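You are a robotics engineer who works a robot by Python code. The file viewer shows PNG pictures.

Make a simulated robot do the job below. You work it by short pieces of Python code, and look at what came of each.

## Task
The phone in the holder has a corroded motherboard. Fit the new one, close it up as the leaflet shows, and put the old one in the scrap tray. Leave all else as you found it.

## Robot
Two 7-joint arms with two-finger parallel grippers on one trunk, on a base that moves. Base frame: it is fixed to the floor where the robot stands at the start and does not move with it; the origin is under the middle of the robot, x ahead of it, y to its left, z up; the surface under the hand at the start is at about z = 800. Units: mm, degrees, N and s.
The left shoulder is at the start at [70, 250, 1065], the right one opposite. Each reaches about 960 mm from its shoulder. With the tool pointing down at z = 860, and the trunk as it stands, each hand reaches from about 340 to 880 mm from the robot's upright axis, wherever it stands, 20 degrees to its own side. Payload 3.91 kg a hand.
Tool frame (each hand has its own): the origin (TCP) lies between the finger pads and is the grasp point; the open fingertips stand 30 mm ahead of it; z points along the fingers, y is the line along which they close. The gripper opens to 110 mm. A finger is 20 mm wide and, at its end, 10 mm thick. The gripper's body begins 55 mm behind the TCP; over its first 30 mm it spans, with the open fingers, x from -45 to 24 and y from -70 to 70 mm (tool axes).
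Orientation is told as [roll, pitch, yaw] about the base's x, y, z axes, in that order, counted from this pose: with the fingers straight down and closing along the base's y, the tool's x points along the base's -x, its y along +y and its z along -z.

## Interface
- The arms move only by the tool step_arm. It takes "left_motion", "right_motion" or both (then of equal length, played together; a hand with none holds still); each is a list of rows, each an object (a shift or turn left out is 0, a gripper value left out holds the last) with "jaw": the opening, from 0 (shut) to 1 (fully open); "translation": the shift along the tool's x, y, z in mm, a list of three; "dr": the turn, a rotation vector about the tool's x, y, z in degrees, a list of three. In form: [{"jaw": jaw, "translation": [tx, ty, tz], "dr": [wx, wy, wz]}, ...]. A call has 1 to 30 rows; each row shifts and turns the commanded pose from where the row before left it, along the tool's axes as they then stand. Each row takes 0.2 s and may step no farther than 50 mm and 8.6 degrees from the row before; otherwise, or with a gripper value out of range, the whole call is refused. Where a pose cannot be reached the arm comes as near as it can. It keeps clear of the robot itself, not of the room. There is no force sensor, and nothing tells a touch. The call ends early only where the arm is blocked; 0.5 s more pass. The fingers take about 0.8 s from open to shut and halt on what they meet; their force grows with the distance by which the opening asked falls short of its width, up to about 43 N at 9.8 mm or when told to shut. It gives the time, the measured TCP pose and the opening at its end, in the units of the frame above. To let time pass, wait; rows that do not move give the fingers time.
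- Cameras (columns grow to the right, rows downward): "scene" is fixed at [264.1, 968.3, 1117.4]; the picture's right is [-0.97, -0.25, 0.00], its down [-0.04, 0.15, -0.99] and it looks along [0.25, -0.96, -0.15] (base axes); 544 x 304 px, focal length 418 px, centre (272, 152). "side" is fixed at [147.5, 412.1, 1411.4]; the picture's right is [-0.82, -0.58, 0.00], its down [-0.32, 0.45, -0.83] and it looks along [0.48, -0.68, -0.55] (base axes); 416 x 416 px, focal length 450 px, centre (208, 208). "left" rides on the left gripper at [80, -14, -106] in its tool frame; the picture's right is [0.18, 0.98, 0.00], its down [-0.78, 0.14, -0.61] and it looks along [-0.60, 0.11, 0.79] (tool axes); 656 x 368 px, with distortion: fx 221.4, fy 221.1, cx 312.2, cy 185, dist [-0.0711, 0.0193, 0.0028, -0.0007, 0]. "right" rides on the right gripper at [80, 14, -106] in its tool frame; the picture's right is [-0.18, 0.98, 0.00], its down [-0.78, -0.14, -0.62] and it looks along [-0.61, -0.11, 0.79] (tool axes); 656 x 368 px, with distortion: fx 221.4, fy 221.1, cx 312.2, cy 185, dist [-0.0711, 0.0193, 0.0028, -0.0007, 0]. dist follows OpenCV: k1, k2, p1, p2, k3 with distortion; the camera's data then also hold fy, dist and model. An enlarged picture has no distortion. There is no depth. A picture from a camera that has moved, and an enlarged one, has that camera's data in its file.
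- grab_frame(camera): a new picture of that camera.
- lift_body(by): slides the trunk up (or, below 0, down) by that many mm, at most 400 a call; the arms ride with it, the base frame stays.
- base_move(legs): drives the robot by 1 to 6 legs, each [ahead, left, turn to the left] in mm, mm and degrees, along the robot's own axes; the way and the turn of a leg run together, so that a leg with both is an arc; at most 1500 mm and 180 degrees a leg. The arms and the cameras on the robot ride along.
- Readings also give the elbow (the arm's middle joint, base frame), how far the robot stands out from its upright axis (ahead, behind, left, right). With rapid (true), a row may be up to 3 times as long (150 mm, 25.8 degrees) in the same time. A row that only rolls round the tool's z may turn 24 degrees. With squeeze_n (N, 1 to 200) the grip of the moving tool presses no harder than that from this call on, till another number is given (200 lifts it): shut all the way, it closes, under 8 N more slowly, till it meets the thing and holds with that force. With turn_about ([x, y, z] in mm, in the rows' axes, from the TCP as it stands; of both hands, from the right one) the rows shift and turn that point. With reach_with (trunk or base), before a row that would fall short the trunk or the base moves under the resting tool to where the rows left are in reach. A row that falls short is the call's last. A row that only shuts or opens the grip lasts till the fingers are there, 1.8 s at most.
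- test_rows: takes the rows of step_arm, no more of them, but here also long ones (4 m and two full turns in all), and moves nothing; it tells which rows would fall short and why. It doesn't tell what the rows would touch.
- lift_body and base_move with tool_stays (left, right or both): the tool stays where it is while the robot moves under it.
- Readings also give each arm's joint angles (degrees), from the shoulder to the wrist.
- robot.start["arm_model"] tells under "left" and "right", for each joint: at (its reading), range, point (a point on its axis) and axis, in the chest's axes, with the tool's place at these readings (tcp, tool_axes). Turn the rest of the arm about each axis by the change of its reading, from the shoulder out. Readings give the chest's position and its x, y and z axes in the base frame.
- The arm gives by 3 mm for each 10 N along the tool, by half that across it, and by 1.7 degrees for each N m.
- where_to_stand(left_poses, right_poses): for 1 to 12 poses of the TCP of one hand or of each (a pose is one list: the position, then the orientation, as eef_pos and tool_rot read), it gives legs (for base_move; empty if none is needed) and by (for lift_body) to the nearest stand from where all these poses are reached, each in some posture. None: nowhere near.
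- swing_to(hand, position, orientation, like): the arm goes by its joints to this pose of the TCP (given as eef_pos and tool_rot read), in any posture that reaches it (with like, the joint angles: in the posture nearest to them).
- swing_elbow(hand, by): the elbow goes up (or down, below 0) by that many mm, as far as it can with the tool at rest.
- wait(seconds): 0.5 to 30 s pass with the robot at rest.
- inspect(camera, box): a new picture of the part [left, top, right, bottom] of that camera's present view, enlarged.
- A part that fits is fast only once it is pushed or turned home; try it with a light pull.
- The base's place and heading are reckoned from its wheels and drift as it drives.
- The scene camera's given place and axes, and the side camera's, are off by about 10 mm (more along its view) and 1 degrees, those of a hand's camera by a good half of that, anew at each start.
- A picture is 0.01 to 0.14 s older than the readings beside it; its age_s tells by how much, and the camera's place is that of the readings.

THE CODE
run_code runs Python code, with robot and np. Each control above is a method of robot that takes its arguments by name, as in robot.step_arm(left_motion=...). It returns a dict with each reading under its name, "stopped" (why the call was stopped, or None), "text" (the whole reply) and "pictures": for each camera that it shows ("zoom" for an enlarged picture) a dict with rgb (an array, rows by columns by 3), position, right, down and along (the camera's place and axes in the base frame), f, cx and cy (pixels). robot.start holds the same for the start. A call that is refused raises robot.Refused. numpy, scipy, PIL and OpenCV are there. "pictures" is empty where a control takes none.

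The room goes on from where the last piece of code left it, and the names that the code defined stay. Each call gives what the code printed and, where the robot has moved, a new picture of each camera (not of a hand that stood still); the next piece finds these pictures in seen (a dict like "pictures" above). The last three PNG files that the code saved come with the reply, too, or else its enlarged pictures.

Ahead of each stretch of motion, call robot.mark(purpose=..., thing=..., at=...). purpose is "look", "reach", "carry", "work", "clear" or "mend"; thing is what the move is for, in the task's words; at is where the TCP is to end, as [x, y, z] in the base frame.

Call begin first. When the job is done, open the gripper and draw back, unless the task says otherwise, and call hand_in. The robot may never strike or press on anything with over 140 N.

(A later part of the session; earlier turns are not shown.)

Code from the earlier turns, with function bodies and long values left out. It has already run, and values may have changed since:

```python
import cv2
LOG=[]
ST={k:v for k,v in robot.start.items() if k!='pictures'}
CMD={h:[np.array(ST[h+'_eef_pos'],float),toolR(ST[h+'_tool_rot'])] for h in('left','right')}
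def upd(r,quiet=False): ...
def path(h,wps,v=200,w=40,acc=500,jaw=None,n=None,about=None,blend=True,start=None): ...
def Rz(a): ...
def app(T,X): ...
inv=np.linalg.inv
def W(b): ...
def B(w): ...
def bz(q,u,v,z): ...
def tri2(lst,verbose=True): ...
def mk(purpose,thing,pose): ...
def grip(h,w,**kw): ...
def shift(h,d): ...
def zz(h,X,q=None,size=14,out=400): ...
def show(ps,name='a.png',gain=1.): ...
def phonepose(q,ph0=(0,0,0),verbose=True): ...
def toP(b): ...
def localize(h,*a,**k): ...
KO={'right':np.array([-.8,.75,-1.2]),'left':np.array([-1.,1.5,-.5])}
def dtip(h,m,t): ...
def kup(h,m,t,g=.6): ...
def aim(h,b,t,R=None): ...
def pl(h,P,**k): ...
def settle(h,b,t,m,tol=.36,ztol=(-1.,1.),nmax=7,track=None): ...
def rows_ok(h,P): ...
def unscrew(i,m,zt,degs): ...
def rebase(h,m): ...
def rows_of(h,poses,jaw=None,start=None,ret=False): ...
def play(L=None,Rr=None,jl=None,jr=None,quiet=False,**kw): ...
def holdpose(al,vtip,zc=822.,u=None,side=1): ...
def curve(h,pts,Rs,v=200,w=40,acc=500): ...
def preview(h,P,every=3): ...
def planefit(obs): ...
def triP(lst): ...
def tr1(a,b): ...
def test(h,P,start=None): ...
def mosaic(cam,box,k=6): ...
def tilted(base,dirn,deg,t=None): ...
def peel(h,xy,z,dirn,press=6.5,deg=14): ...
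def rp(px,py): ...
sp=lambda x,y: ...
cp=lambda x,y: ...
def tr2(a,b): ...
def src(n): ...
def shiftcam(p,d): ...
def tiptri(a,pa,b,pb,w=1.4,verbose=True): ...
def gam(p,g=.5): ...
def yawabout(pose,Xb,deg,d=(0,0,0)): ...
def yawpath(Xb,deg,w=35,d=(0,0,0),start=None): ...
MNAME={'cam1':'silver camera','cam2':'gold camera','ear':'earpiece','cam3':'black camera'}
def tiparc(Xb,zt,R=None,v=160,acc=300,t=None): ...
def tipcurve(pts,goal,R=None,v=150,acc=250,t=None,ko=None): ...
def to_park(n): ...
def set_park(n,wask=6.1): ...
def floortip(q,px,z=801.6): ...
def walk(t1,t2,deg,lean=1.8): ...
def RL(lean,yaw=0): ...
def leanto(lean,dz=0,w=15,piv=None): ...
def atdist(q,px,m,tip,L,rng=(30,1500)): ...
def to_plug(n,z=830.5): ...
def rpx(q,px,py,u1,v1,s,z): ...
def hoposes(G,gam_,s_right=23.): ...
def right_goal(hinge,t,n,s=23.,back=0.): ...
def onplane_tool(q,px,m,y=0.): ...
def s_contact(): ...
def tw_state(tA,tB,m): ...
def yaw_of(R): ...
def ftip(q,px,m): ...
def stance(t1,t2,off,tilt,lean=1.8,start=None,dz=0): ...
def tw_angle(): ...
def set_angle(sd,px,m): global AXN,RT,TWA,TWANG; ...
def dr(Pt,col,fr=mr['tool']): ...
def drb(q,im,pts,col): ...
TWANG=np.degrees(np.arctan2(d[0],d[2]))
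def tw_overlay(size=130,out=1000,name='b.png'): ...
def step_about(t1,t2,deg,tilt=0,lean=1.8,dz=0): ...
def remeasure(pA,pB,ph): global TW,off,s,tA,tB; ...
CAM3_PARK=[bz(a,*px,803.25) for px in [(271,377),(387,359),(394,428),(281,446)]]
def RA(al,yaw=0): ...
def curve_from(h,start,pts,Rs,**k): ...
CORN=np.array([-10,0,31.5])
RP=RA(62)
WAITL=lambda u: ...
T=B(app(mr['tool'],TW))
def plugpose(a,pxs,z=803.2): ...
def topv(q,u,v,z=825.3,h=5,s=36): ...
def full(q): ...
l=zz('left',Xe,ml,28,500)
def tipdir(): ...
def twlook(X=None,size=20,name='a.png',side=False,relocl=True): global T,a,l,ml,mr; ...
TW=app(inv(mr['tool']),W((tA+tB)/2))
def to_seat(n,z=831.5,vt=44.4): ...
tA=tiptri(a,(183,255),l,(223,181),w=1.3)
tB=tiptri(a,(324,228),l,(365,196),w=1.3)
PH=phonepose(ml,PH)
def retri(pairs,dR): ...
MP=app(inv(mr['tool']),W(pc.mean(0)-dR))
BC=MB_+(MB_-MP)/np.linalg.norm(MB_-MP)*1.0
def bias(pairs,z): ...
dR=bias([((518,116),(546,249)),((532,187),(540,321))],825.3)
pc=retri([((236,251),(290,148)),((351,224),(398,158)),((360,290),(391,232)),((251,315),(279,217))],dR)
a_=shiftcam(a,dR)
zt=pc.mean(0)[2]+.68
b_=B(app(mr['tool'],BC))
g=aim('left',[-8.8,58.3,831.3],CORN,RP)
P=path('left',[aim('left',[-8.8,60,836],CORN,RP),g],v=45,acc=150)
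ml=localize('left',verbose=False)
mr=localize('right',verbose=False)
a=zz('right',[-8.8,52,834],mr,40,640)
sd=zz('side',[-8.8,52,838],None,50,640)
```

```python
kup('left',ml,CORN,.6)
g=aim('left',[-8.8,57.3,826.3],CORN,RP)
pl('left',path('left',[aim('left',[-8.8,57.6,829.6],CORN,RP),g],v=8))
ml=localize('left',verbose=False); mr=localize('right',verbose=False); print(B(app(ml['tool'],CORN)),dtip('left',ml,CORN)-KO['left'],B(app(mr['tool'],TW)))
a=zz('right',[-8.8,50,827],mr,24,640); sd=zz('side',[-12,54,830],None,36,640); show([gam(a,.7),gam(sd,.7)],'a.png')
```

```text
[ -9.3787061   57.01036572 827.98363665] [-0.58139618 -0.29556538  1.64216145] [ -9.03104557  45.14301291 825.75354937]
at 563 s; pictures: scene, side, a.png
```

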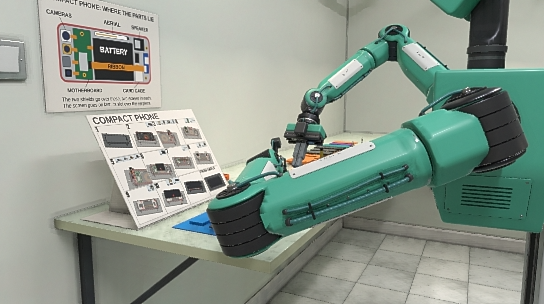

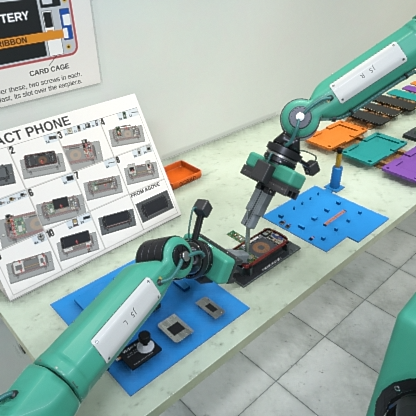

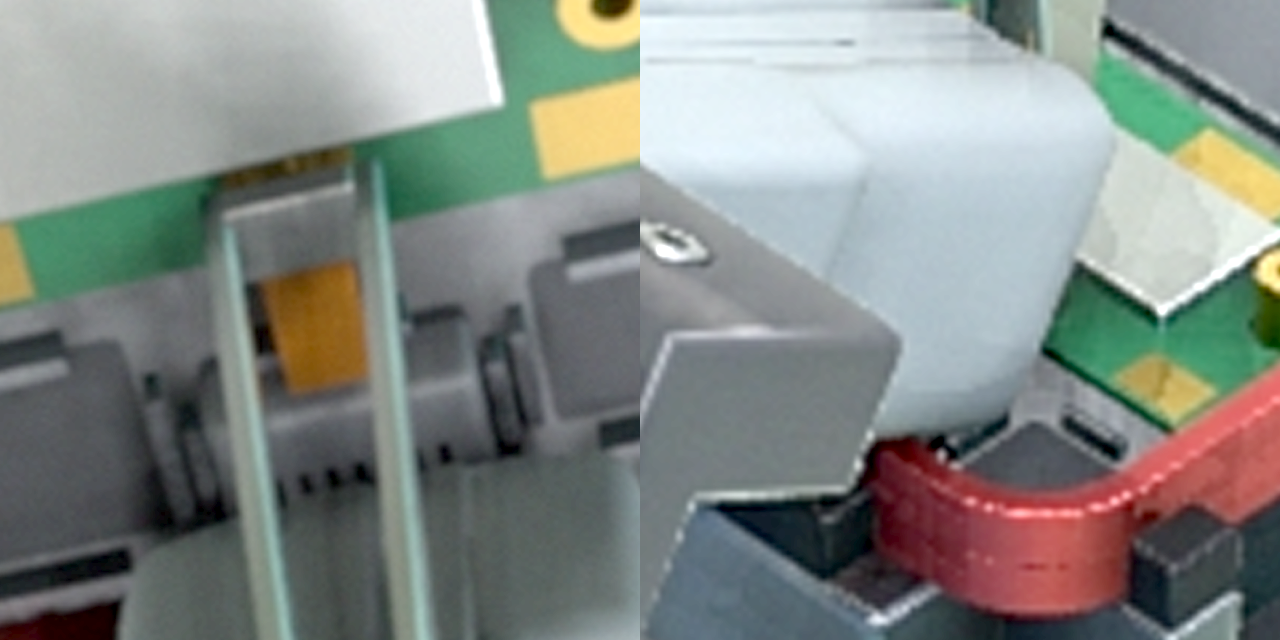

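```python
mk('clear','earpiece',CMD['right'])
grip('right',0,squeeze_n=2)
ml=localize('left',verbose=False); mr=localize('right',verbose=False); print(B(app(ml['tool'],CORN)),dtip('left',ml,CORN)-KO['left'],B(app(mr['tool'],TW)))
a2=zz('right',[-8.8,50,827],mr,24,640); j1=zz('right',B(app(mr['tool'],np.array([10,0,24.]))),mr,16,640); show([gam(a2,.7),gam(j1,.7)],'a.png')
```

```text
right t 564.0 pos [ 487.5 -222.9  931.9] rot [-0.1, -34.8, 76.7] w 2.9 err [-1.1 -0.3 -0.4] [-0.24 -0.04 -0.2 ] q [-42.0, 140.4, 31.8, 118.3, -29.2, 31.0, 120.7]
right loc n 11 2 24 med 0.05 0.04 0.2 sd 0.08 B [ -9.43  29.91 931.68] -cmd [ 0.24  0.25 -0.59] [-0.35 -0.05  0.07]
[ -9.30931902  56.92436659 827.87710729] [-0.51201544 -0.38162123  1.53567376] [ -8.89409169  45.70398459 824.69222859]
at 564 s; pictures: scene, side, a.png
```

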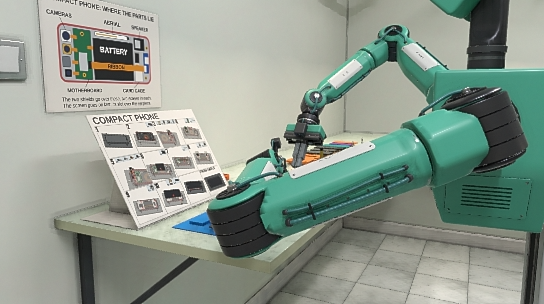

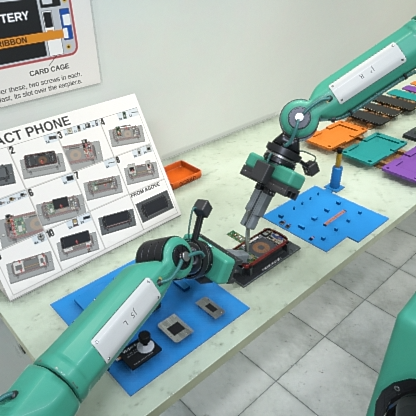

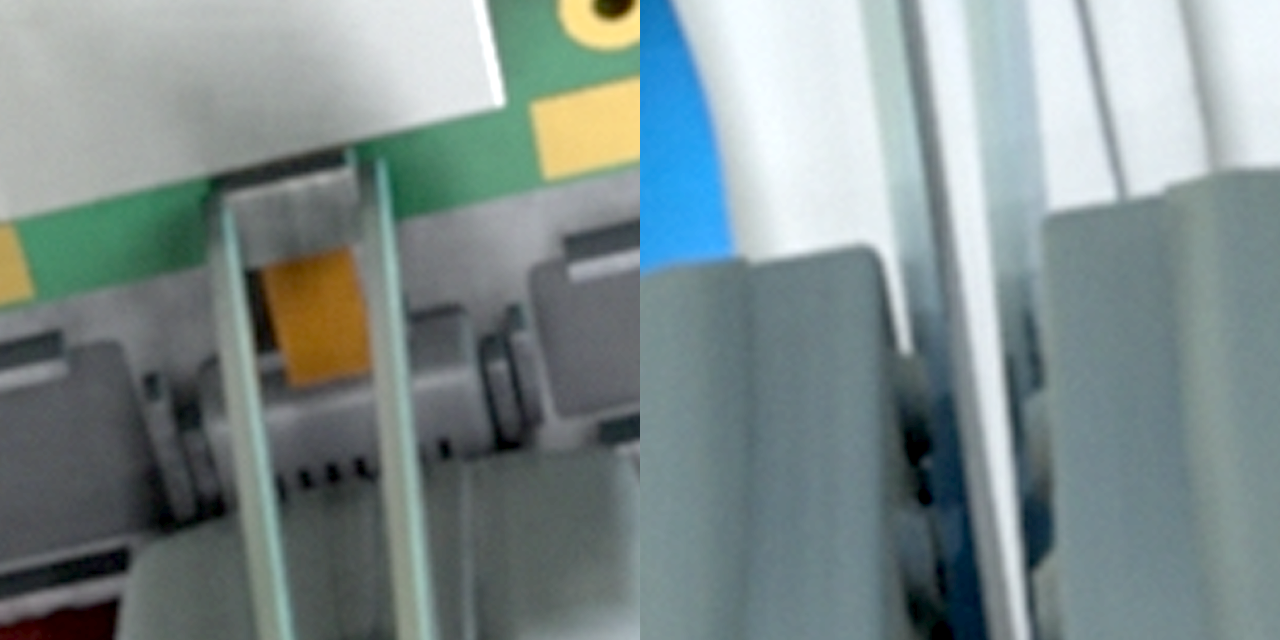

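```python
TW=app(inv(mr['tool']),W(np.array([-8.95,45.15,825.75]))); TW[1]=0; print(TW)
g=shift('right',[0,-0.4,2.8]); pl('right',path('right',[g],v=8))
mr=localize('right',verbose=False); print(B(app(mr['tool'],TW)),ST['right_width'])
a2=zz('right',[-8.8,50,827],mr,24,640); sd=zz('side',[-8.8,47,832],None,30,640); show([gam(a2,.7),gam(sd,.7)],'a.png')
```

```text
[47.77354841  0.         95.76998303]
[ -9.19097279  45.08147147 828.48578714] 2.5
at 565 s; pictures: scene, side, a.png
```

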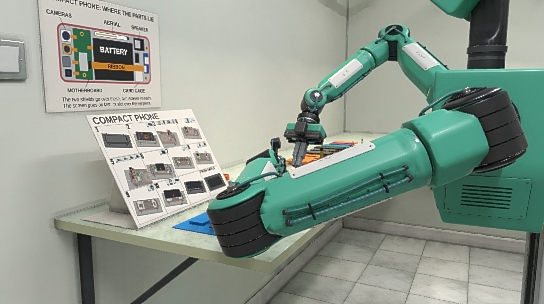

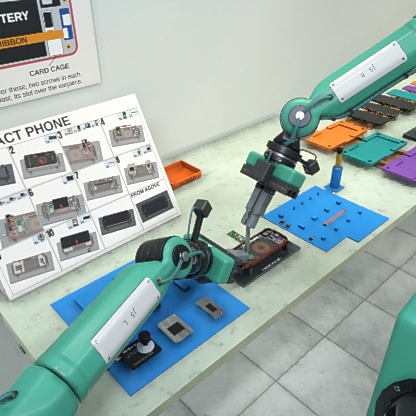

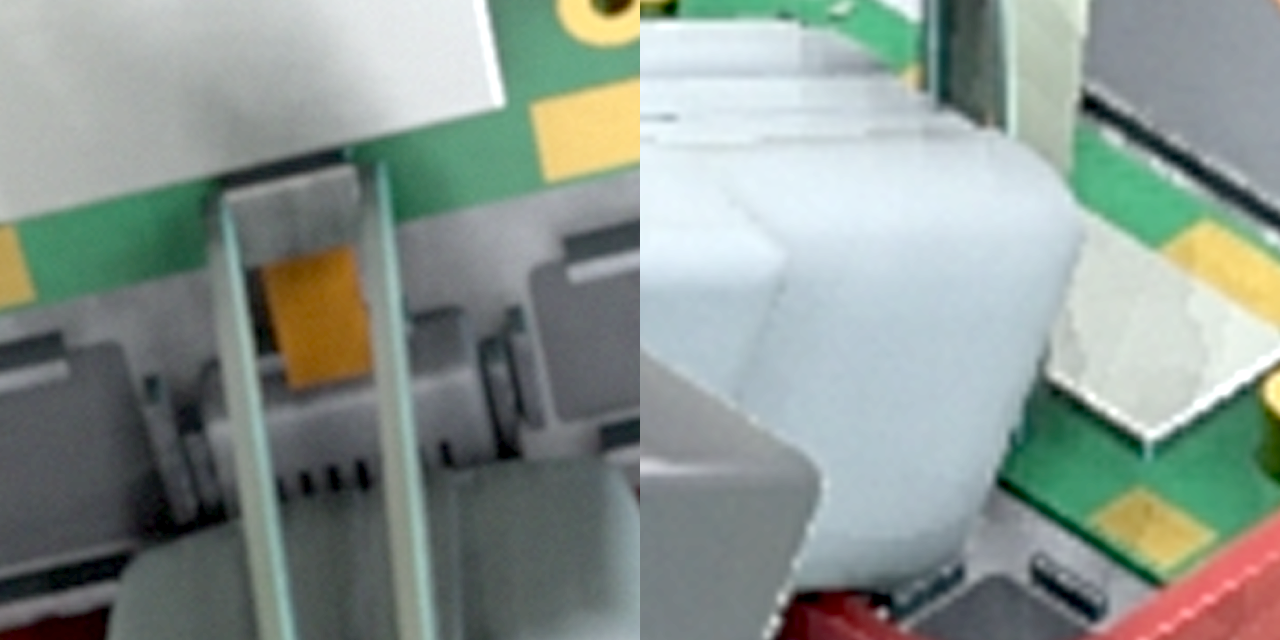

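```python
grip('right',0,squeeze_n=5)
mr=localize('right',verbose=False); TW=app(inv(mr['tool']),W(np.array([-8.95,45.15,825.75]))); TW[1]=0; print(TW)
g=shift('right',[0,-0.2,3.0]); pl('right',path('right',[g],v=8))
mr=localize('right',verbose=False); print(B(app(mr['tool'],TW)),ST['right_width'])
a2=zz('right',[-8.8,50,827],mr,24,640); sd=zz('side',[-8.8,47,832],None,30,640); show([gam(a2,.7),gam(sd,.7)],'a.png')
```

```text
right t 565.1 pos [ 486.3 -222.5  934.2] rot [-0.2, -34.8, 76.7] w 2.5 err [-2.3  0.5 -0.8] [-0.26 -0.12 -0.25] q [-41.6, 140.3, 31.9, 118.3, -29.0, 31.3, 120.7]
[49.27619634  0.         98.03176666]
[ -8.98248626  44.83679645 828.57049528] 1.9
at 566 s; pictures: scene, side, a.png
```

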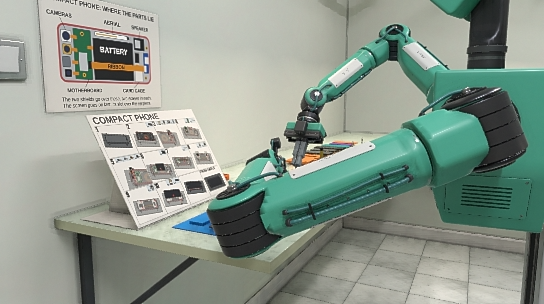

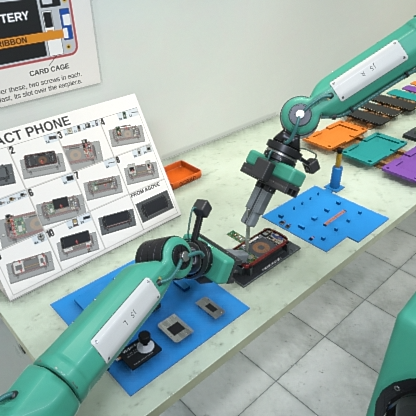

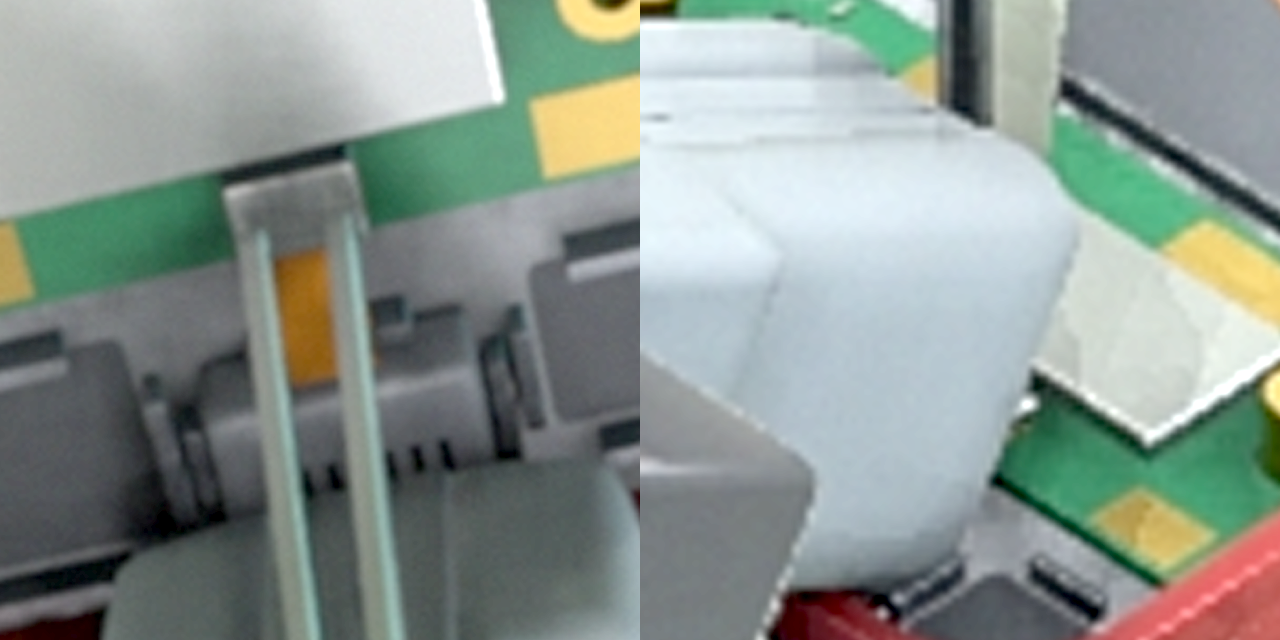

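```python
g=shift('right',[0,0,-4.6]); mk('work','earpiece',g); pl('right',path('right',[g],v=10))
grip('right',0,squeeze_n=200)
pl('right',[shift('right',[0,.4,-1.5])])
mr=localize('right',verbose=False); print(B(app(mr['tool'],TW)),ST['right_width'],dtip('right',mr,TW))
a2=zz('right',[-8.8,50,827],mr,24,640); sd=tw_angle(); show([gam(a2,.7),cv2.resize(sd['rgb'],(640,640))],'a.png')
```

```text
right t 567.2 pos [ 487.1 -224.5  934.8] rot [-0.2, -34.7, 76.6] w 1.2 err [-1.4 -1.4  1.3] [-0.35 -0.1  -0.35] q [-41.6, 140.2, 31.8, 118.2, -28.9, 31.5, 120.5]
[ -9.01816158  44.55831725 825.51589202] 1.2 [ 0.19727215 -1.00269444  2.08001912]
at 568 s; pictures: scene, right, side, a.png
```

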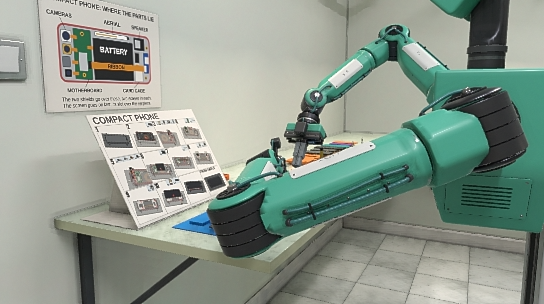

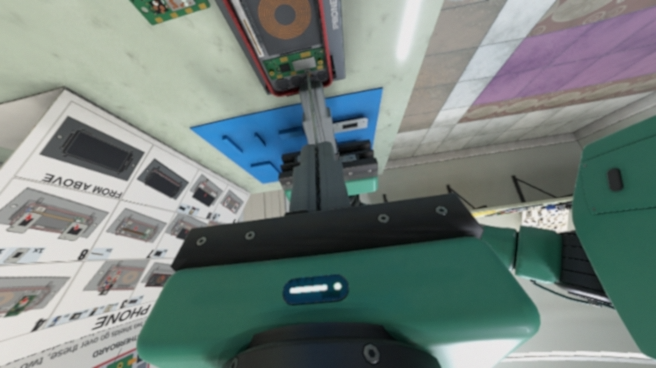

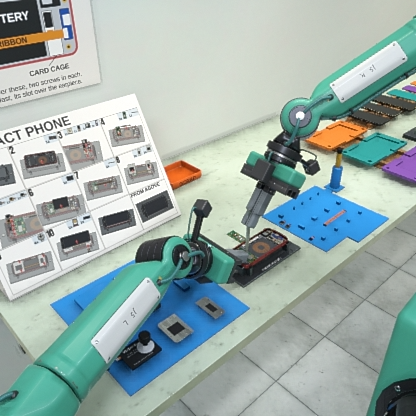

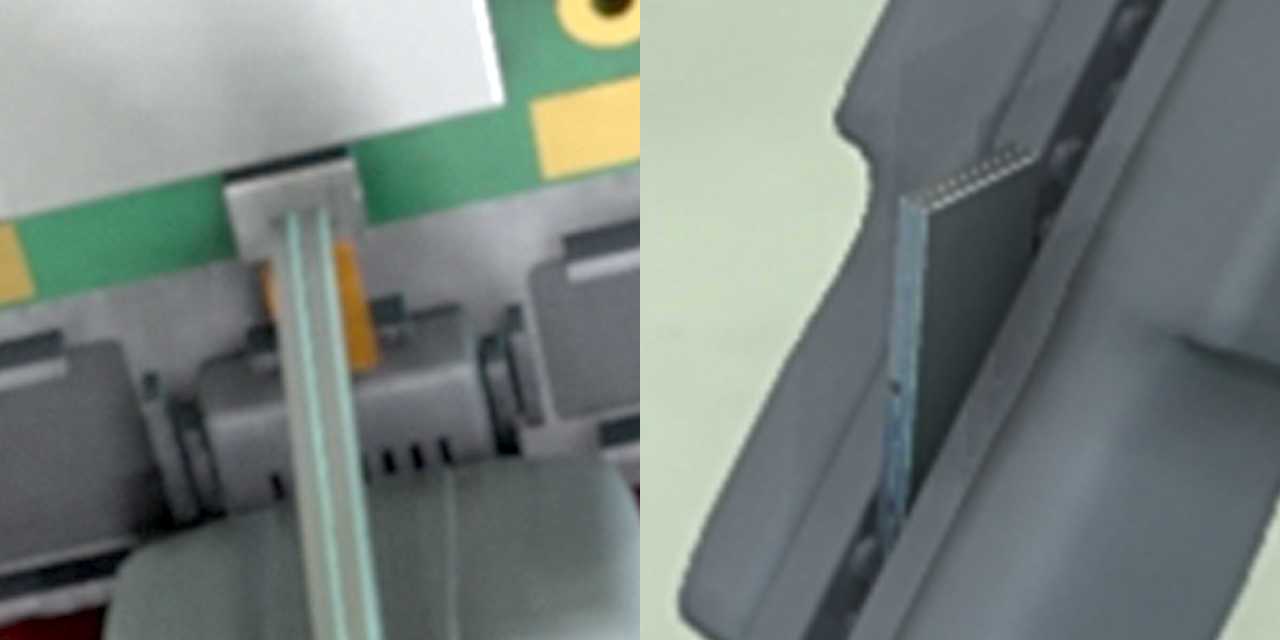

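```python
t1=bz(a2,301,214,826.75)+[0,.65,0]; TW=app(inv(mr['tool']),W(t1)); print(t1,TW); TW[1]=0
set_angle(sd,(275*600/640,205*600/640),mr)
def to_pick(n,cen,yaw,uw,z=806.3):
    c=B(app(mr['tool'],TW)); ax=np.array([-np.sin(np.radians(yaw)),np.cos(np.radians(yaw)),0]); tg=np.r_[cen[:2],z]-.4*ax
    PRr,gr=tipcurve([[c[0],c[1]-2,848],[c[0]*.6+tg[0]*.2,-30,846],[tg[0],tg[1],846]],tg,R=RL(TWANG+.4,yaw),ko=[.5,-.7,.5],v=150,acc=250)
    print([B(p+R@TW).round(0).tolist() for p,R in PRr])
    gl=WAITL(uw); PL=path('left',[shift('left',[0,0.5,6]),gl],v=40,acc=120)
    mk('reach',MNAME[n],gr)
    if test('right',PRr):
        play(PL,PRr,quiet=True); twlook([cen[0],cen[1],804],20); print(tipdir(),yaw_of(mr['tool'][:3,:3]))
        lb=zz('left',[0,48,826],ml,56,1000); show([gam(lb,.8)],'b.png'); return lb
c3=np.mean(CAM3_PARK,0); lb=to_pick('cam3',c3,-1.5,-13)
```

```text
[ -9.05026875  45.86631821 826.77354147] [47.48559773  0.06695059 97.7439234 ]
heel [-21.7   0.    2.3] L 117.9 angle 33.8 s 27.0 axis x 2.1
[[-9.0, 47.0, 830.0], [-10.0, 44.0, 844.0], [-11.0, 20.0, 847.0], [-13.0, -10.0, 846.0], [-18.0, -39.0, 846.0], [-24.0, -69.0, 846.0], [-32.0, -98.0, 846.0], [-39.0, -127.0, 844.0], [-42.0, -139.0, 825.0], [-42.0, -140.0, 811.0], [-42.0, -140.0, 806.0]]
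every row is in reach
T [ -41.74 -139.94  807.17] w 1.2 t 570.2
[-0.21 -0.01] -1.3804941035377893
at 570 s; pictures: scene, right, left, side, a.png, b.png
```

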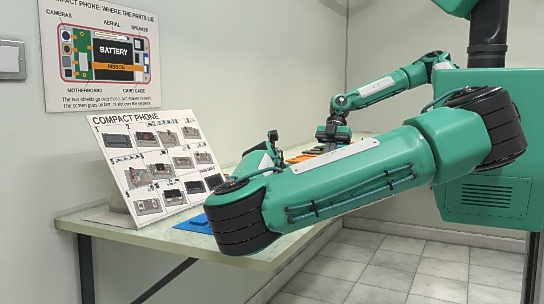

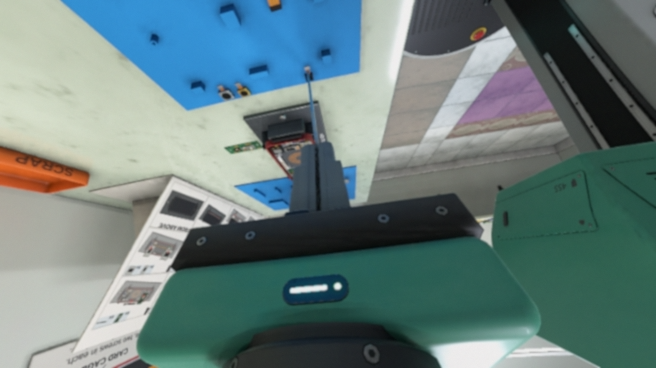

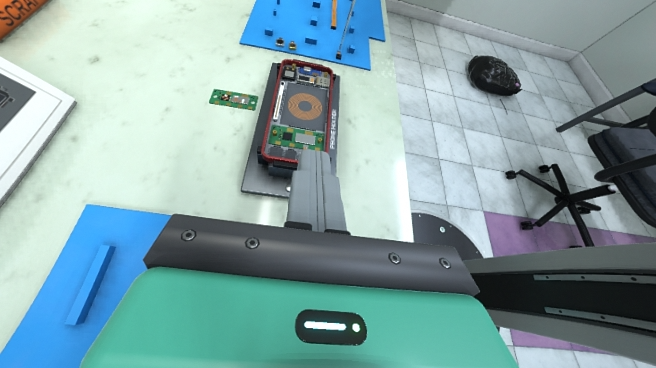

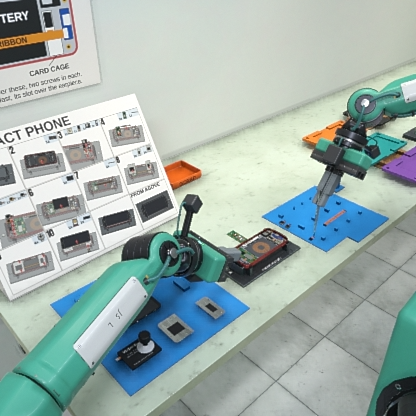

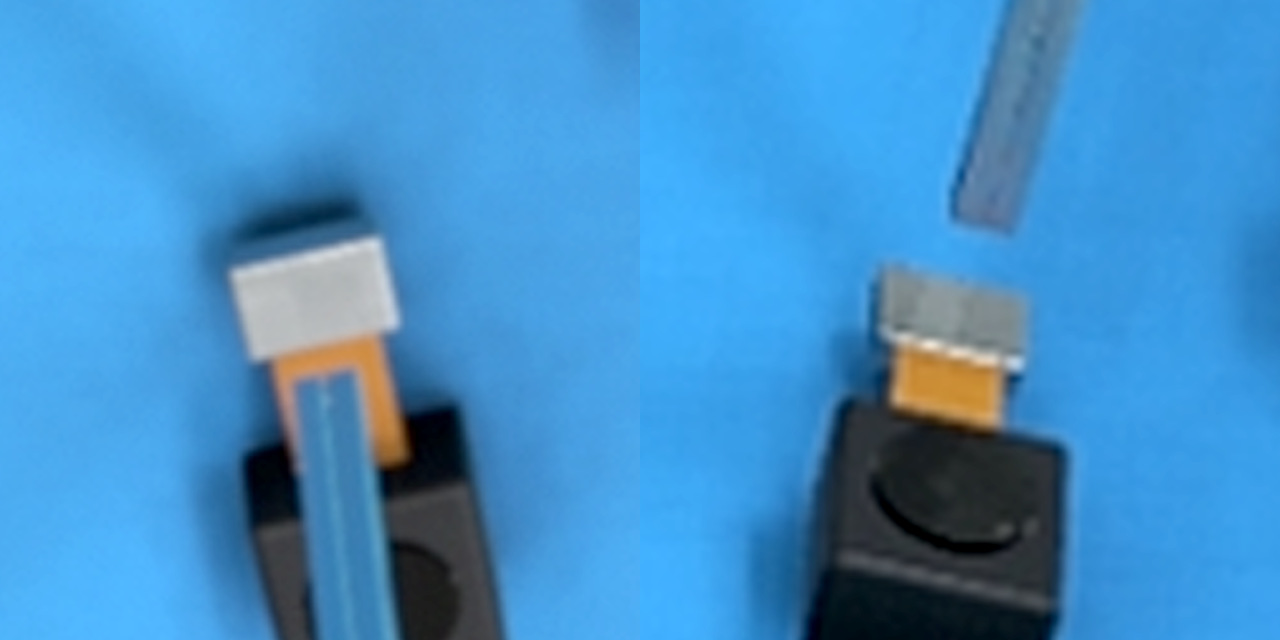

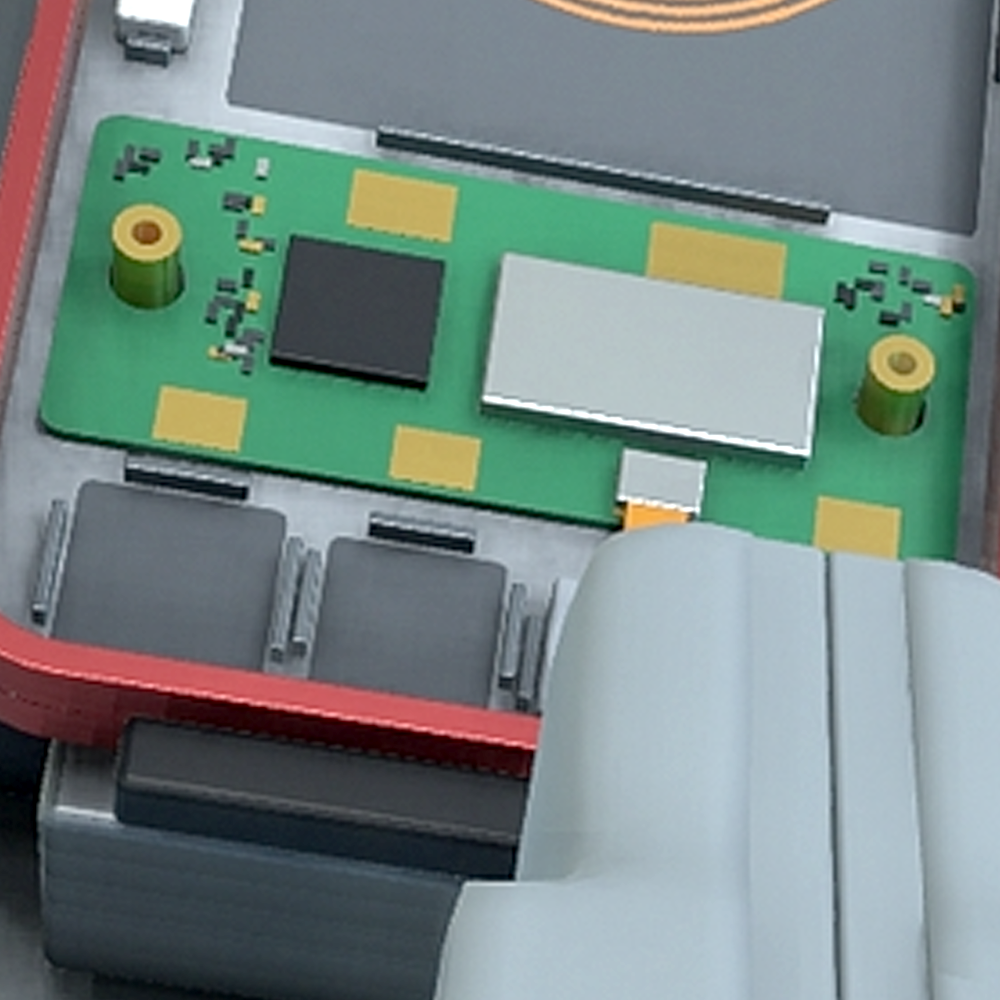

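```python
PH=phonepose(ml,PH)
print('ear plug',np.mean([toP(bz(lb,*p,826.5)) for p in [(623,449),(707,462),(702,513),(616,500)]],0).round(2),'cam2 pad',toP(bz(lb,435,458,825.3)).round(2))
pcen,pyaw=plugpose(a,[(229,269),(381,235),(399,326),(253,361)])
t1=tiptri(a,(326,376),l,(342,226),w=1.3)
pc=np.array([B(tri2([(a,*pa),(l,*pb)],False)) for pa,pb in [((229,269),(244,264)),((381,235),(390,296)),((399,326),(383,362)),((253,361),(240,331))]]); print(pc.mean(0),t1-pc.mean(0),T-pcen)
```

```text
phone [0.02 0.13 0.01] [('on', 26, np.float64(-0.08)), ('of', 30, np.float64(-0.08)), ('or', 30, np.float64(0.02)), ('il', 18, np.float64(-0.03))]
ear plug [ -8.87  45.18 826.52] cam2 pad [  3.91  45.38 825.32]
[[-39.26, -141.67, 803.12], [-44.08, -141.62, 803.12], [-44.01, -138.14, 803.12], [-39.28, -138.09, 803.12]] centre [ -41.66 -139.88  803.12] yaw 0.0 -0.5
B [ -41.62 -140.15  807.23] miss [0.13, 0.13]
[ -41.63908892 -140.48092616  803.75961733] [0.01683436 0.33555457 3.47503489] [-0.08479749 -0.06320341  4.0445668 ]
at 570 s; pictures: none, as the robot has not moved
```

```python
tt=pcen+(t1-pc.mean(0)); TW=app(inv(mr['tool']),W(tt)); print(TW); TW[1]=0
tg_=np.r_[pcen[:2],804.2]+[0,-.1,0]
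play([tuple(CMD['left'])],jl=0,quiet=True,squeeze_n=200)
mr=localize('right',verbose=False)
mr,e,n=settle('right',tg_,TW,mr,tol=.45,ztol=(-.7,.7),nmax=3); print(e,n,tipdir())
if np.hypot(*e[:2])<.6 and abs(e[2])<.9:
    grip('right',3.4)
twlook([pcen[0],pcen[1],802.5],20)
```

```text
[47.46903346 -0.09406662 98.44004168]
[0.48137599 0.04550205 0.13769961] 2 [-0.21 -0.04]
right t 572.5 pos [ 418.5 -398.   912.3] rot [-0.2, -33.9, 76.9] w 2.2 err [-1.4 -0.1  1.6] [-0.35 -0.07 -0.27] q [-24.8, 114.2, 12.2, 118.3, -42.1, 50.0, 110.1]
T [ -41.66 -139.85  804.14] w 2.2 t 572.5
at 573 s; pictures: scene, side, a.png
```

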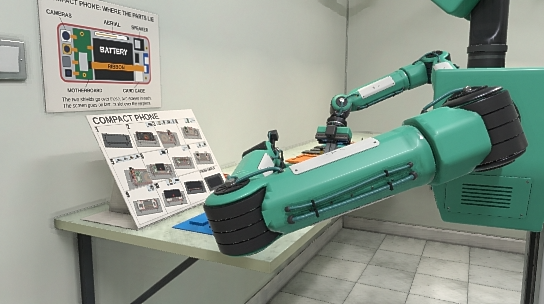

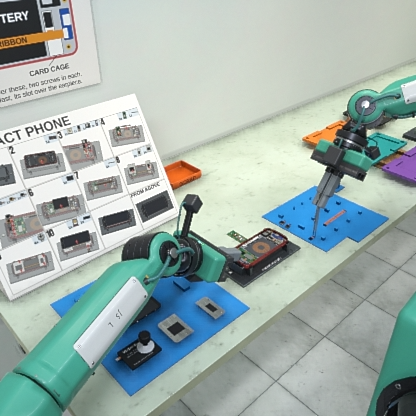

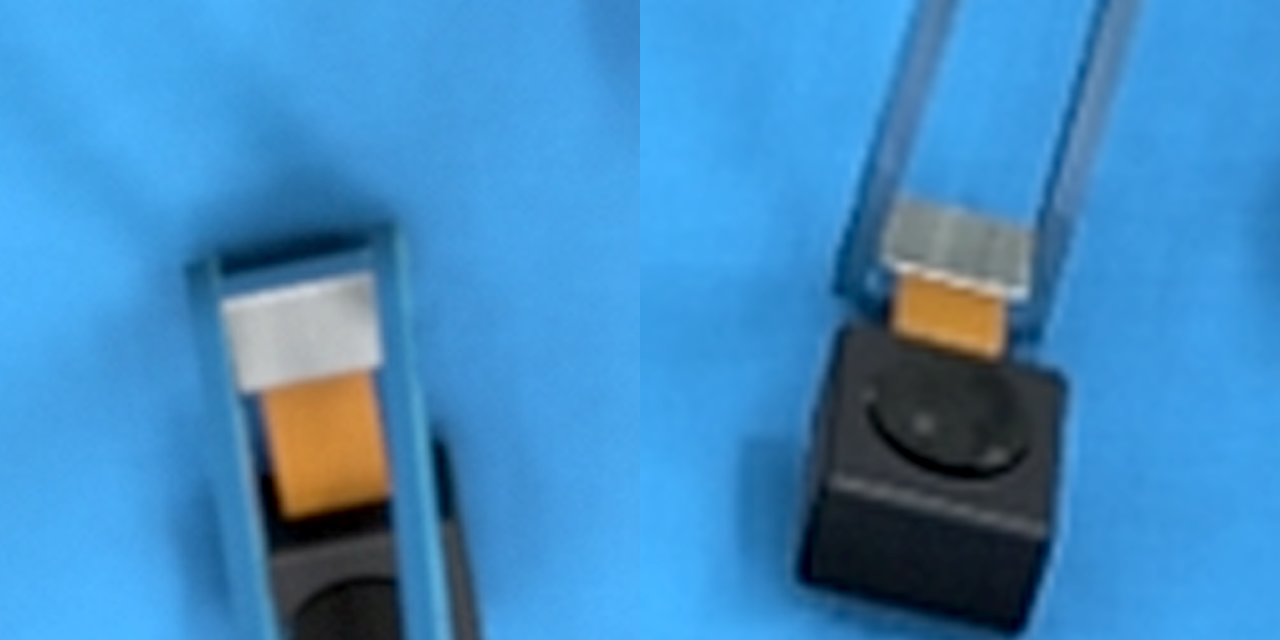

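```python
print([(e['st']['time_s'],e['st']['right_width']) for e in LOG[-6:]])
pc=np.array([B(tri2([(a,*pa),(l,*pb)],False)) for pa,pb in [((221,300),(258,200)),((374,272),(398,230)),((384,364),(387,294)),((241,393),(244,262))]]); print(pc.round(2))
print(tiptri(a,(201,263),l,(211,298),w=1.3),tiptri(a,(387,226),l,(385,342),w=1.3))
r=robot.wait(seconds=0.5); upd(r); print(ST['right_width'],ST['time_s'])
twlook([pcen[0],pcen[1],802.5],20)
```

```text
[(567.7, 1.2), (570.2, 1.2), (570.5, 1.2), (570.9, 1.2), (571.3, 1.2), (572.5, 2.2)]
[[ -39.06 -142.73  803.91]
 [ -43.69 -142.61  804.02]
 [ -43.39 -139.27  804.16]
 [ -38.82 -139.35  804.1 ]]
B [ -38.37 -141.59  801.73] miss [0.05, 0.05]
B [ -44.12 -141.39  801.7 ] miss [0.16, 0.16]
[ -38.3651874  -141.59103042  801.7258833 ] [ -44.1183184  -141.38918744  801.69949932]
4.9 573.1
T [ -41.65 -139.89  803.75] w 4.9 t 573.1
at 573 s; pictures: scene, side, a.png
```

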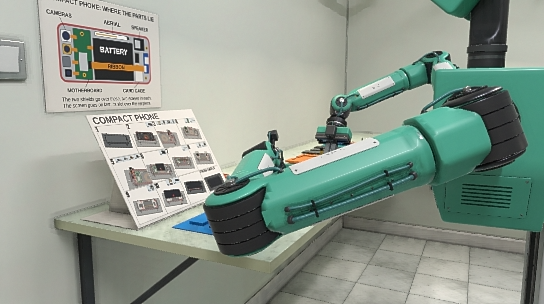

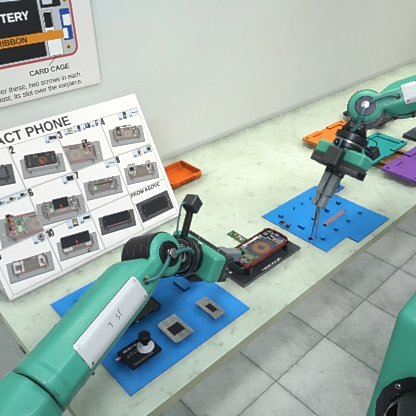

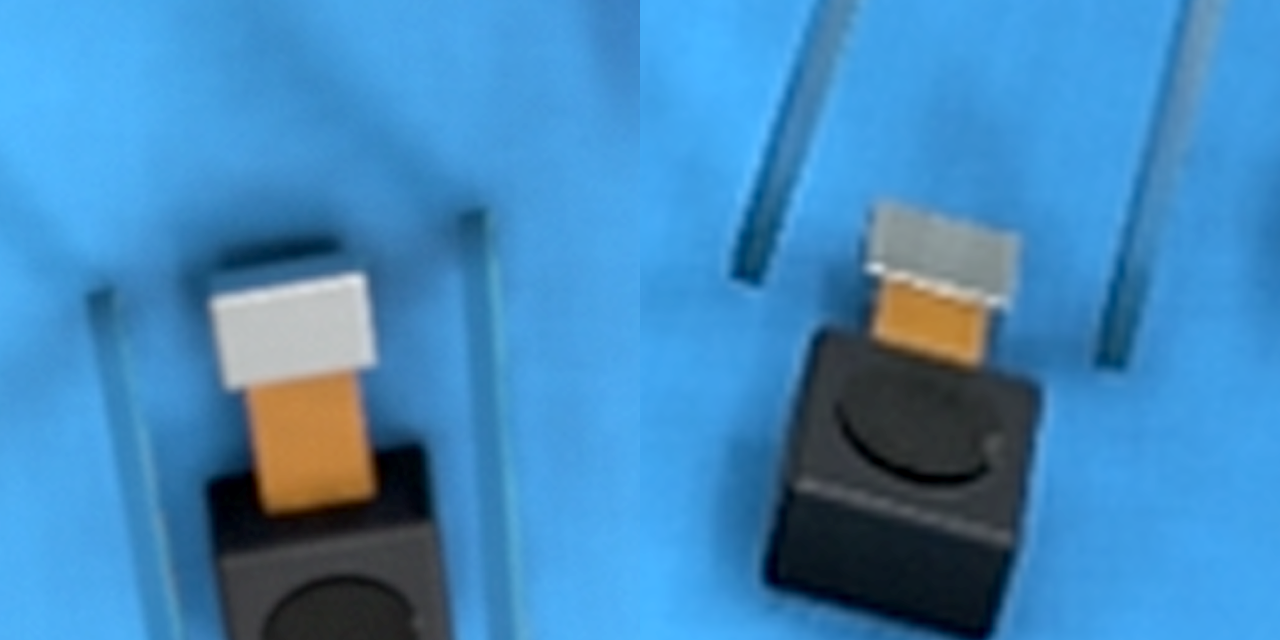

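```python
def tipsvs(pA,pB,pxs):
    global tA,tB,pcen,pyaw
    tA=ftip(a,pA,mr); tB=ftip(a,pB,mr); pcen,pyaw=plugpose(a,pxs)
    ax=np.array([-np.sin(np.radians(pyaw)),np.cos(np.radians(pyaw)),0]); wd=np.array([ax[1],-ax[0],0])
    rel=[(round(float((t-pcen)@wd),2),round(float((t-pcen)@ax),2)) for t in (tA,tB)]; print(rel,round(yaw_of(mr['tool'][:3,:3]),1)); tw_state(tA,tB,mr); return rel
rel=tipsvs((101,292),(472,213),[(211,299),(364,271),(376,363),(226,390)])
sd=tw_angle()
if all(abs(r_[1])<1.2 for r_ in rel):
    grip('right',0,squeeze_n=4); grip('right',0,squeeze_n=200)
    twlook([pcen[0],pcen[1],802.5],20)
sd2=tw_angle(); show([sd['rgb'],sd2['rgb']],'b.png')
```

```text
[[-38.59, -142.15, 803.12], [-43.38, -141.9, 803.12], [-43.1, -138.39, 803.12], [-38.32, -138.65, 803.12]] centre [ -40.85 -140.27  803.12] yaw -3.1 -4.4
[(5.75, -0.61), (-6.0, -1.02)] -1.4
s 24.2 gap 10.8 N 0.13 w 4.48 pad-tips [-0.5  0.6 84.3]
right t 574.2 pos [ 418.8 -398.3  912.1] rot [0.0, -34.0, 76.8] w 2.1 err [-1.1 -0.4  1.4] [-0.21  0.07 -0.26] q [-25.0, 114.3, 12.3, 118.2, -41.9, 50.1, 109.9]
right t 574.7 pos [ 418.6 -398.7  912. ] rot [0.0, -34.1, 76.7] w 1.6 err [-1.3 -0.8  1.3] [-0.12  0.04 -0.36] q [-25.0, 114.1, 12.3, 118.1, -41.8, 50.2, 109.7]
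T [ -41.72 -139.84  803.89] w 1.6 t 574.7
at 575 s; pictures: scene, side, a.png, b.png
```

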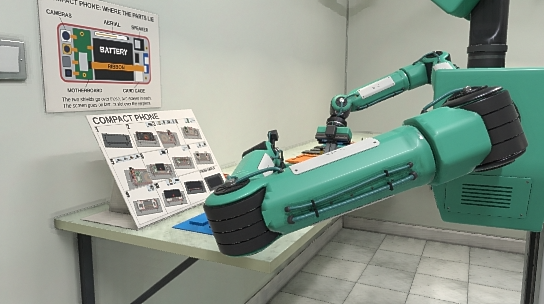

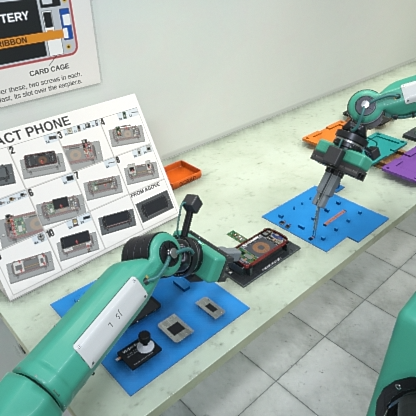

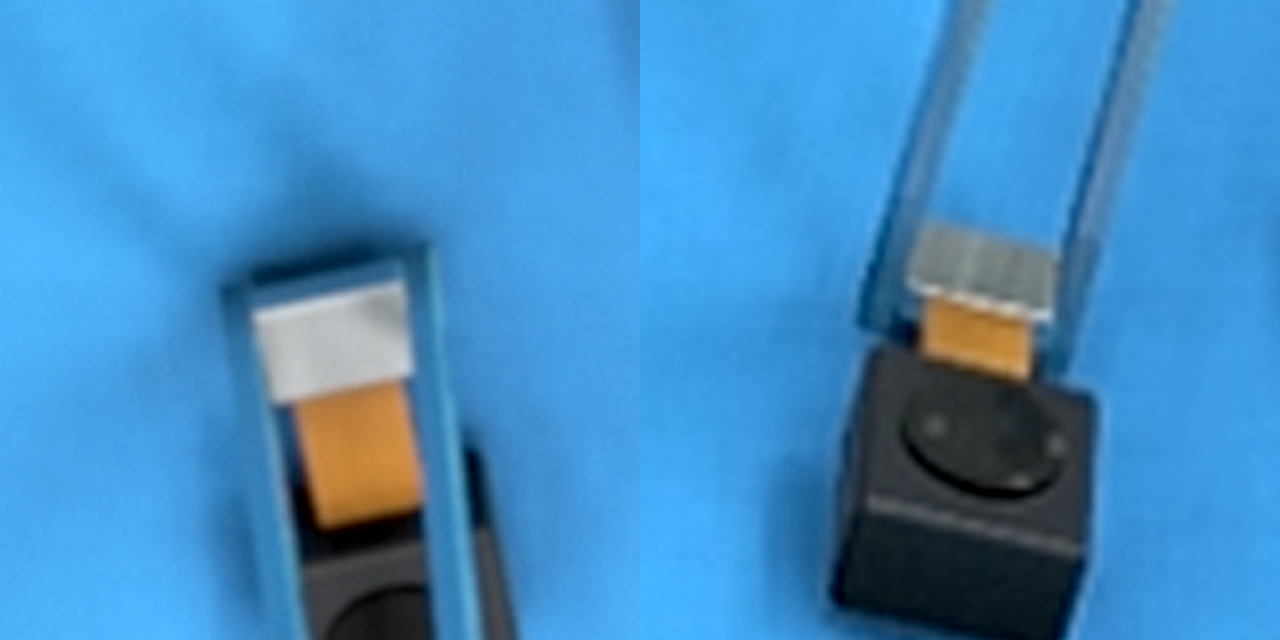

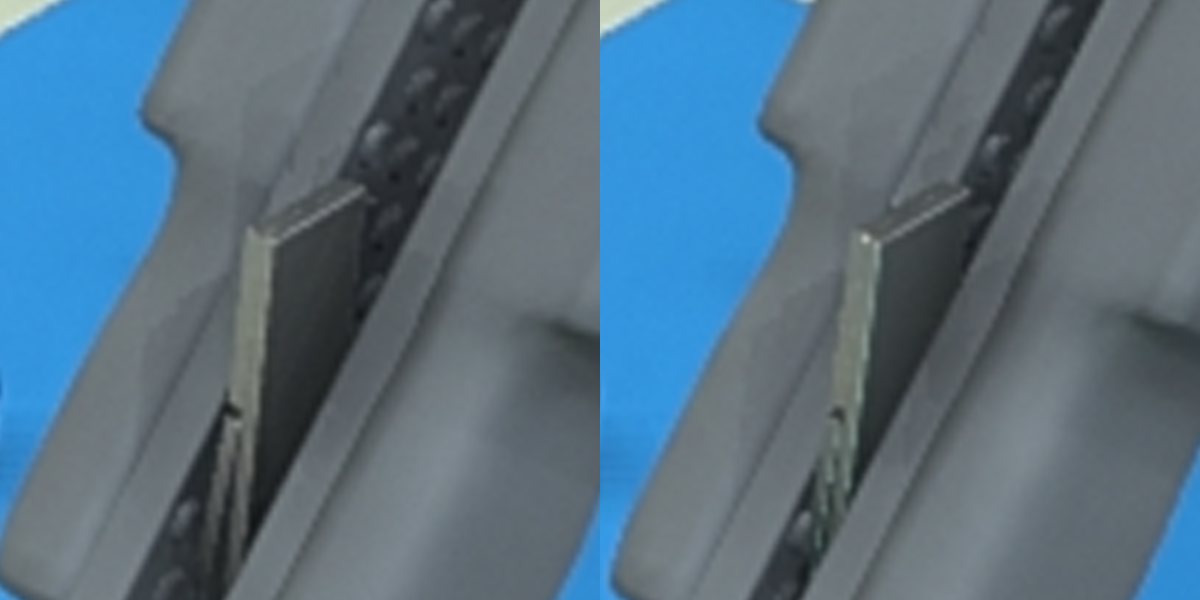

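```python
rel=tipsvs((235,287),(416,247),[(253,314),(404,281),(416,372),(274,405)])
TW=app(inv(mr['tool']),W((tA+tB)/2)); print(TW); TW[1]=0; set_angle(sd2,(265,237),mr)
MP=app(inv(mr['tool']),W(pcen)); print(MP)
to_seat('cam3',831.3,44.6)
```

```text
[[-38.93, -141.65, 803.12], [-43.71, -141.59, 803.12], [-43.45, -138.1, 803.12], [-38.85, -138.07, 803.12]] centre [ -41.24 -139.85  803.12] yaw -0.2 -2.8
[(2.82, -0.78), (-2.94, -0.74)] -1.4
s 24.0 gap 4.8 N 0.38 w 3.09 pad-tips [-0.3  0.  84.4]
[49.42442263 -0.43940333 99.97270819]
heel [-20.9   0.    4.8] L 118.3 angle 34.3 s 23.8 axis x 1.6
[47.89539923 -0.48159578 99.07363683]
[[-42.0, -140.0, 804.0], [-41.0, -141.0, 814.0], [-41.0, -139.0, 832.0], [-37.0, -122.0, 845.0], [-32.0, -98.0, 846.0], [-27.0, -73.0, 846.0], [-22.0, -49.0, 846.0], [-20.0, -24.0, 846.0], [-19.0, 0.0, 846.0], [-19.0, 24.0, 846.0], [-20.0, 42.0, 845.0], [-20.0, 45.0, 835.0], [-20.0, 45.0, 832.0]]
every row is in reach
T [-20.28  44.65 831.56] w 1.6 t 577.6
[-0.02  0.05]
at 578 s; pictures: scene, right, side, a.png
```

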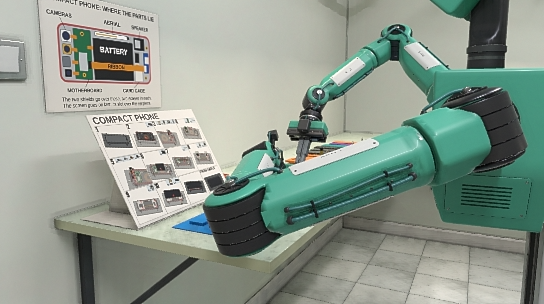

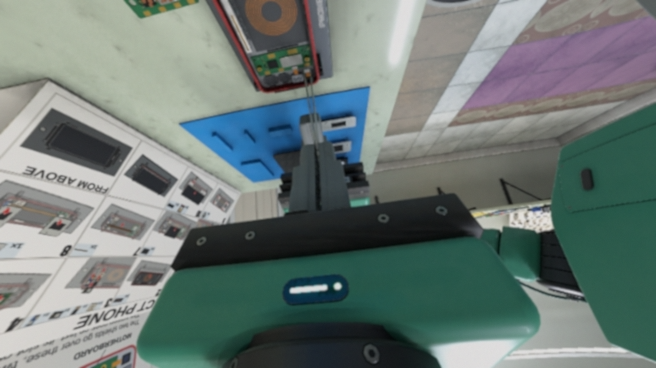

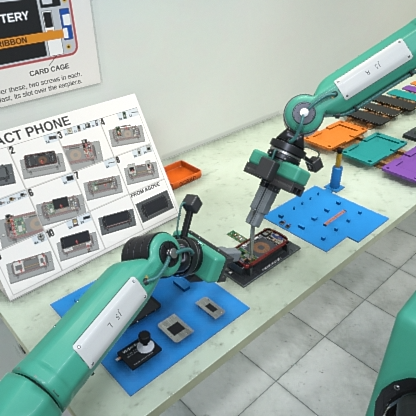

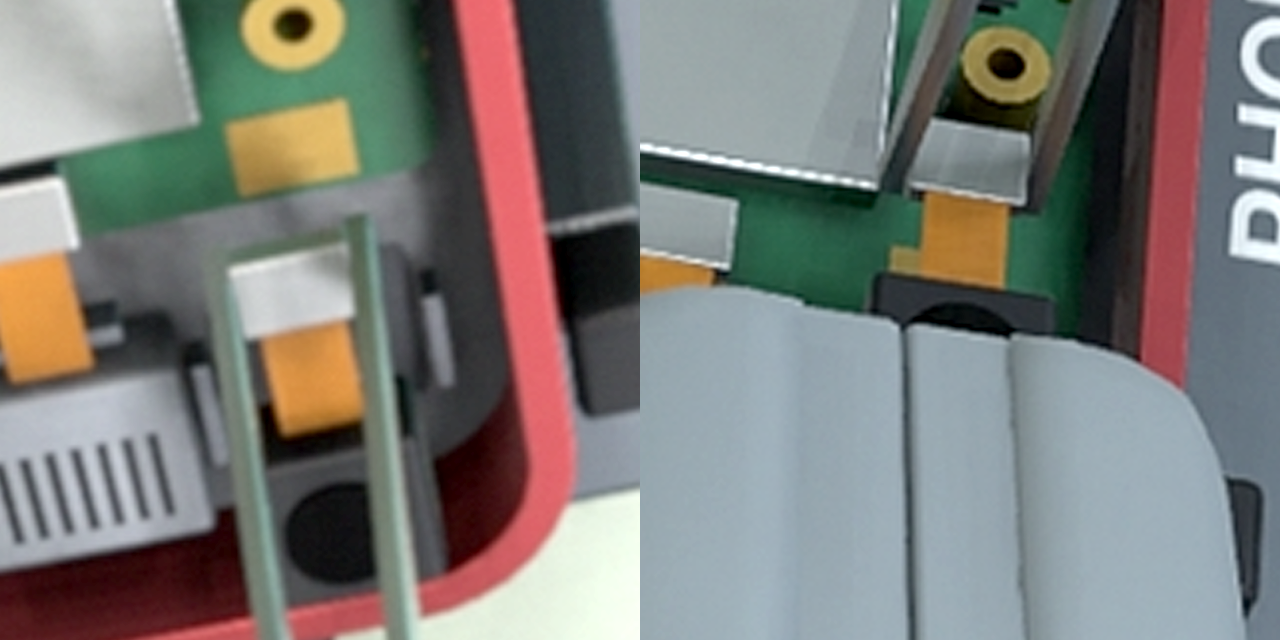

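```python
dR=bias([((65,177),(99,198)),((80,247),(91,267))],826.5); bias([((293,25),(366,63))],829.4)
pc=retri([((227,268),(283,116)),((345,241),(392,133)),((356,312),(386,201)),((245,339),(270,186))],dR); print(pc.round(2),pc.mean(0))
a_=shiftcam(a,dR); zt=pc.mean(0)[2]
print('flex end',[bz(a_,*p,zt-.2).round(2).tolist() for p in [(281,438),(365,421)]],'body front by left',[bz(l,*p,zt+1.5).round(2).tolist() for p in [(236,274),(412,297)]],'lens',bz(a_,338,532,zt+1.7).round(2))
print('pad',bz(a_,292,148,825.3).round(2),'ear plug corners',bz(l,99,198,826.5).round(2),bz(l,91,267,826.5).round(2),yaw_of(mr['tool'][:3,:3]), B(app(mr['tool'],MP))+dR)
```

```text
bias [ 0.14 -0.4   0.  ]
bias [0.15 0.03 0.  ]
[[-17.49  42.9  833.44]
 [-22.12  42.79 833.39]
 [-22.05  46.18 833.5 ]
 [-17.41  46.4  833.48]] [-19.76599499  44.56644392 833.45229428]
flex end [[-17.94, 51.88, 833.28], [-21.43, 51.87, 833.28]] body front by left [[-16.21, 51.82, 834.98], [-23.3, 51.52, 834.98]] lens [-19.55  55.42 835.18]
pad [-20.27  45.49 825.32] ear plug corners [-11.21  43.56 826.52] [-11.19  46.98 826.52] 0.20213365533414568 [-19.6548988   45.0051831  833.16845979]
at 578 s; pictures: none, as the robot has not moved
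```

```python
def seat_mod(n,pcm,dR,seat,dyaw=0):
    global mr,MP
    MP=app(inv(mr['tool']),W(pcm-dR)); zrel=(pcm-dR)[2]-B(app(mr['tool'],TW))[2]
    kup('right',mr,MP,.7); tg=np.r_[seat,827.5+zrel]-dR
    g=aim('right',tg,MP,Rz(dyaw)@CMD['right'][1]); mk('carry',MNAME[n],g); pl('right',path('right',[g],v=10,w=10,about=TW))
    mr=localize('right',verbose=False)
    mr,e,k=settle('right',tg,MP,mr,tol=.42,ztol=(-1.,.8),nmax=2); print(e.round(2),k)
    if np.hypot(*e[:2])<.65:
        kup('right',mr,MP,.4); g=aim('right',tg-[0,0,2.1],MP); pl('right',path('right',[g],v=6))
    twlook([seat[0],50,826.5],26); print(B(app(mr['tool'],MP))+dR,dtip('right',mr,TW)-KO['right'])
seat_mod('cam3',pc.mean(0),dR,[-20.35,45.2])
```

```text
[0.23 0.3  0.4 ] 1
T [-21.5   46.1  825.83] w 1.6 t 579.9
[-20.9890069   46.01762781 827.71933403] [-0.65542506  0.7700972   0.40401153]
at 580 s; pictures: scene, right, side, a.png
```

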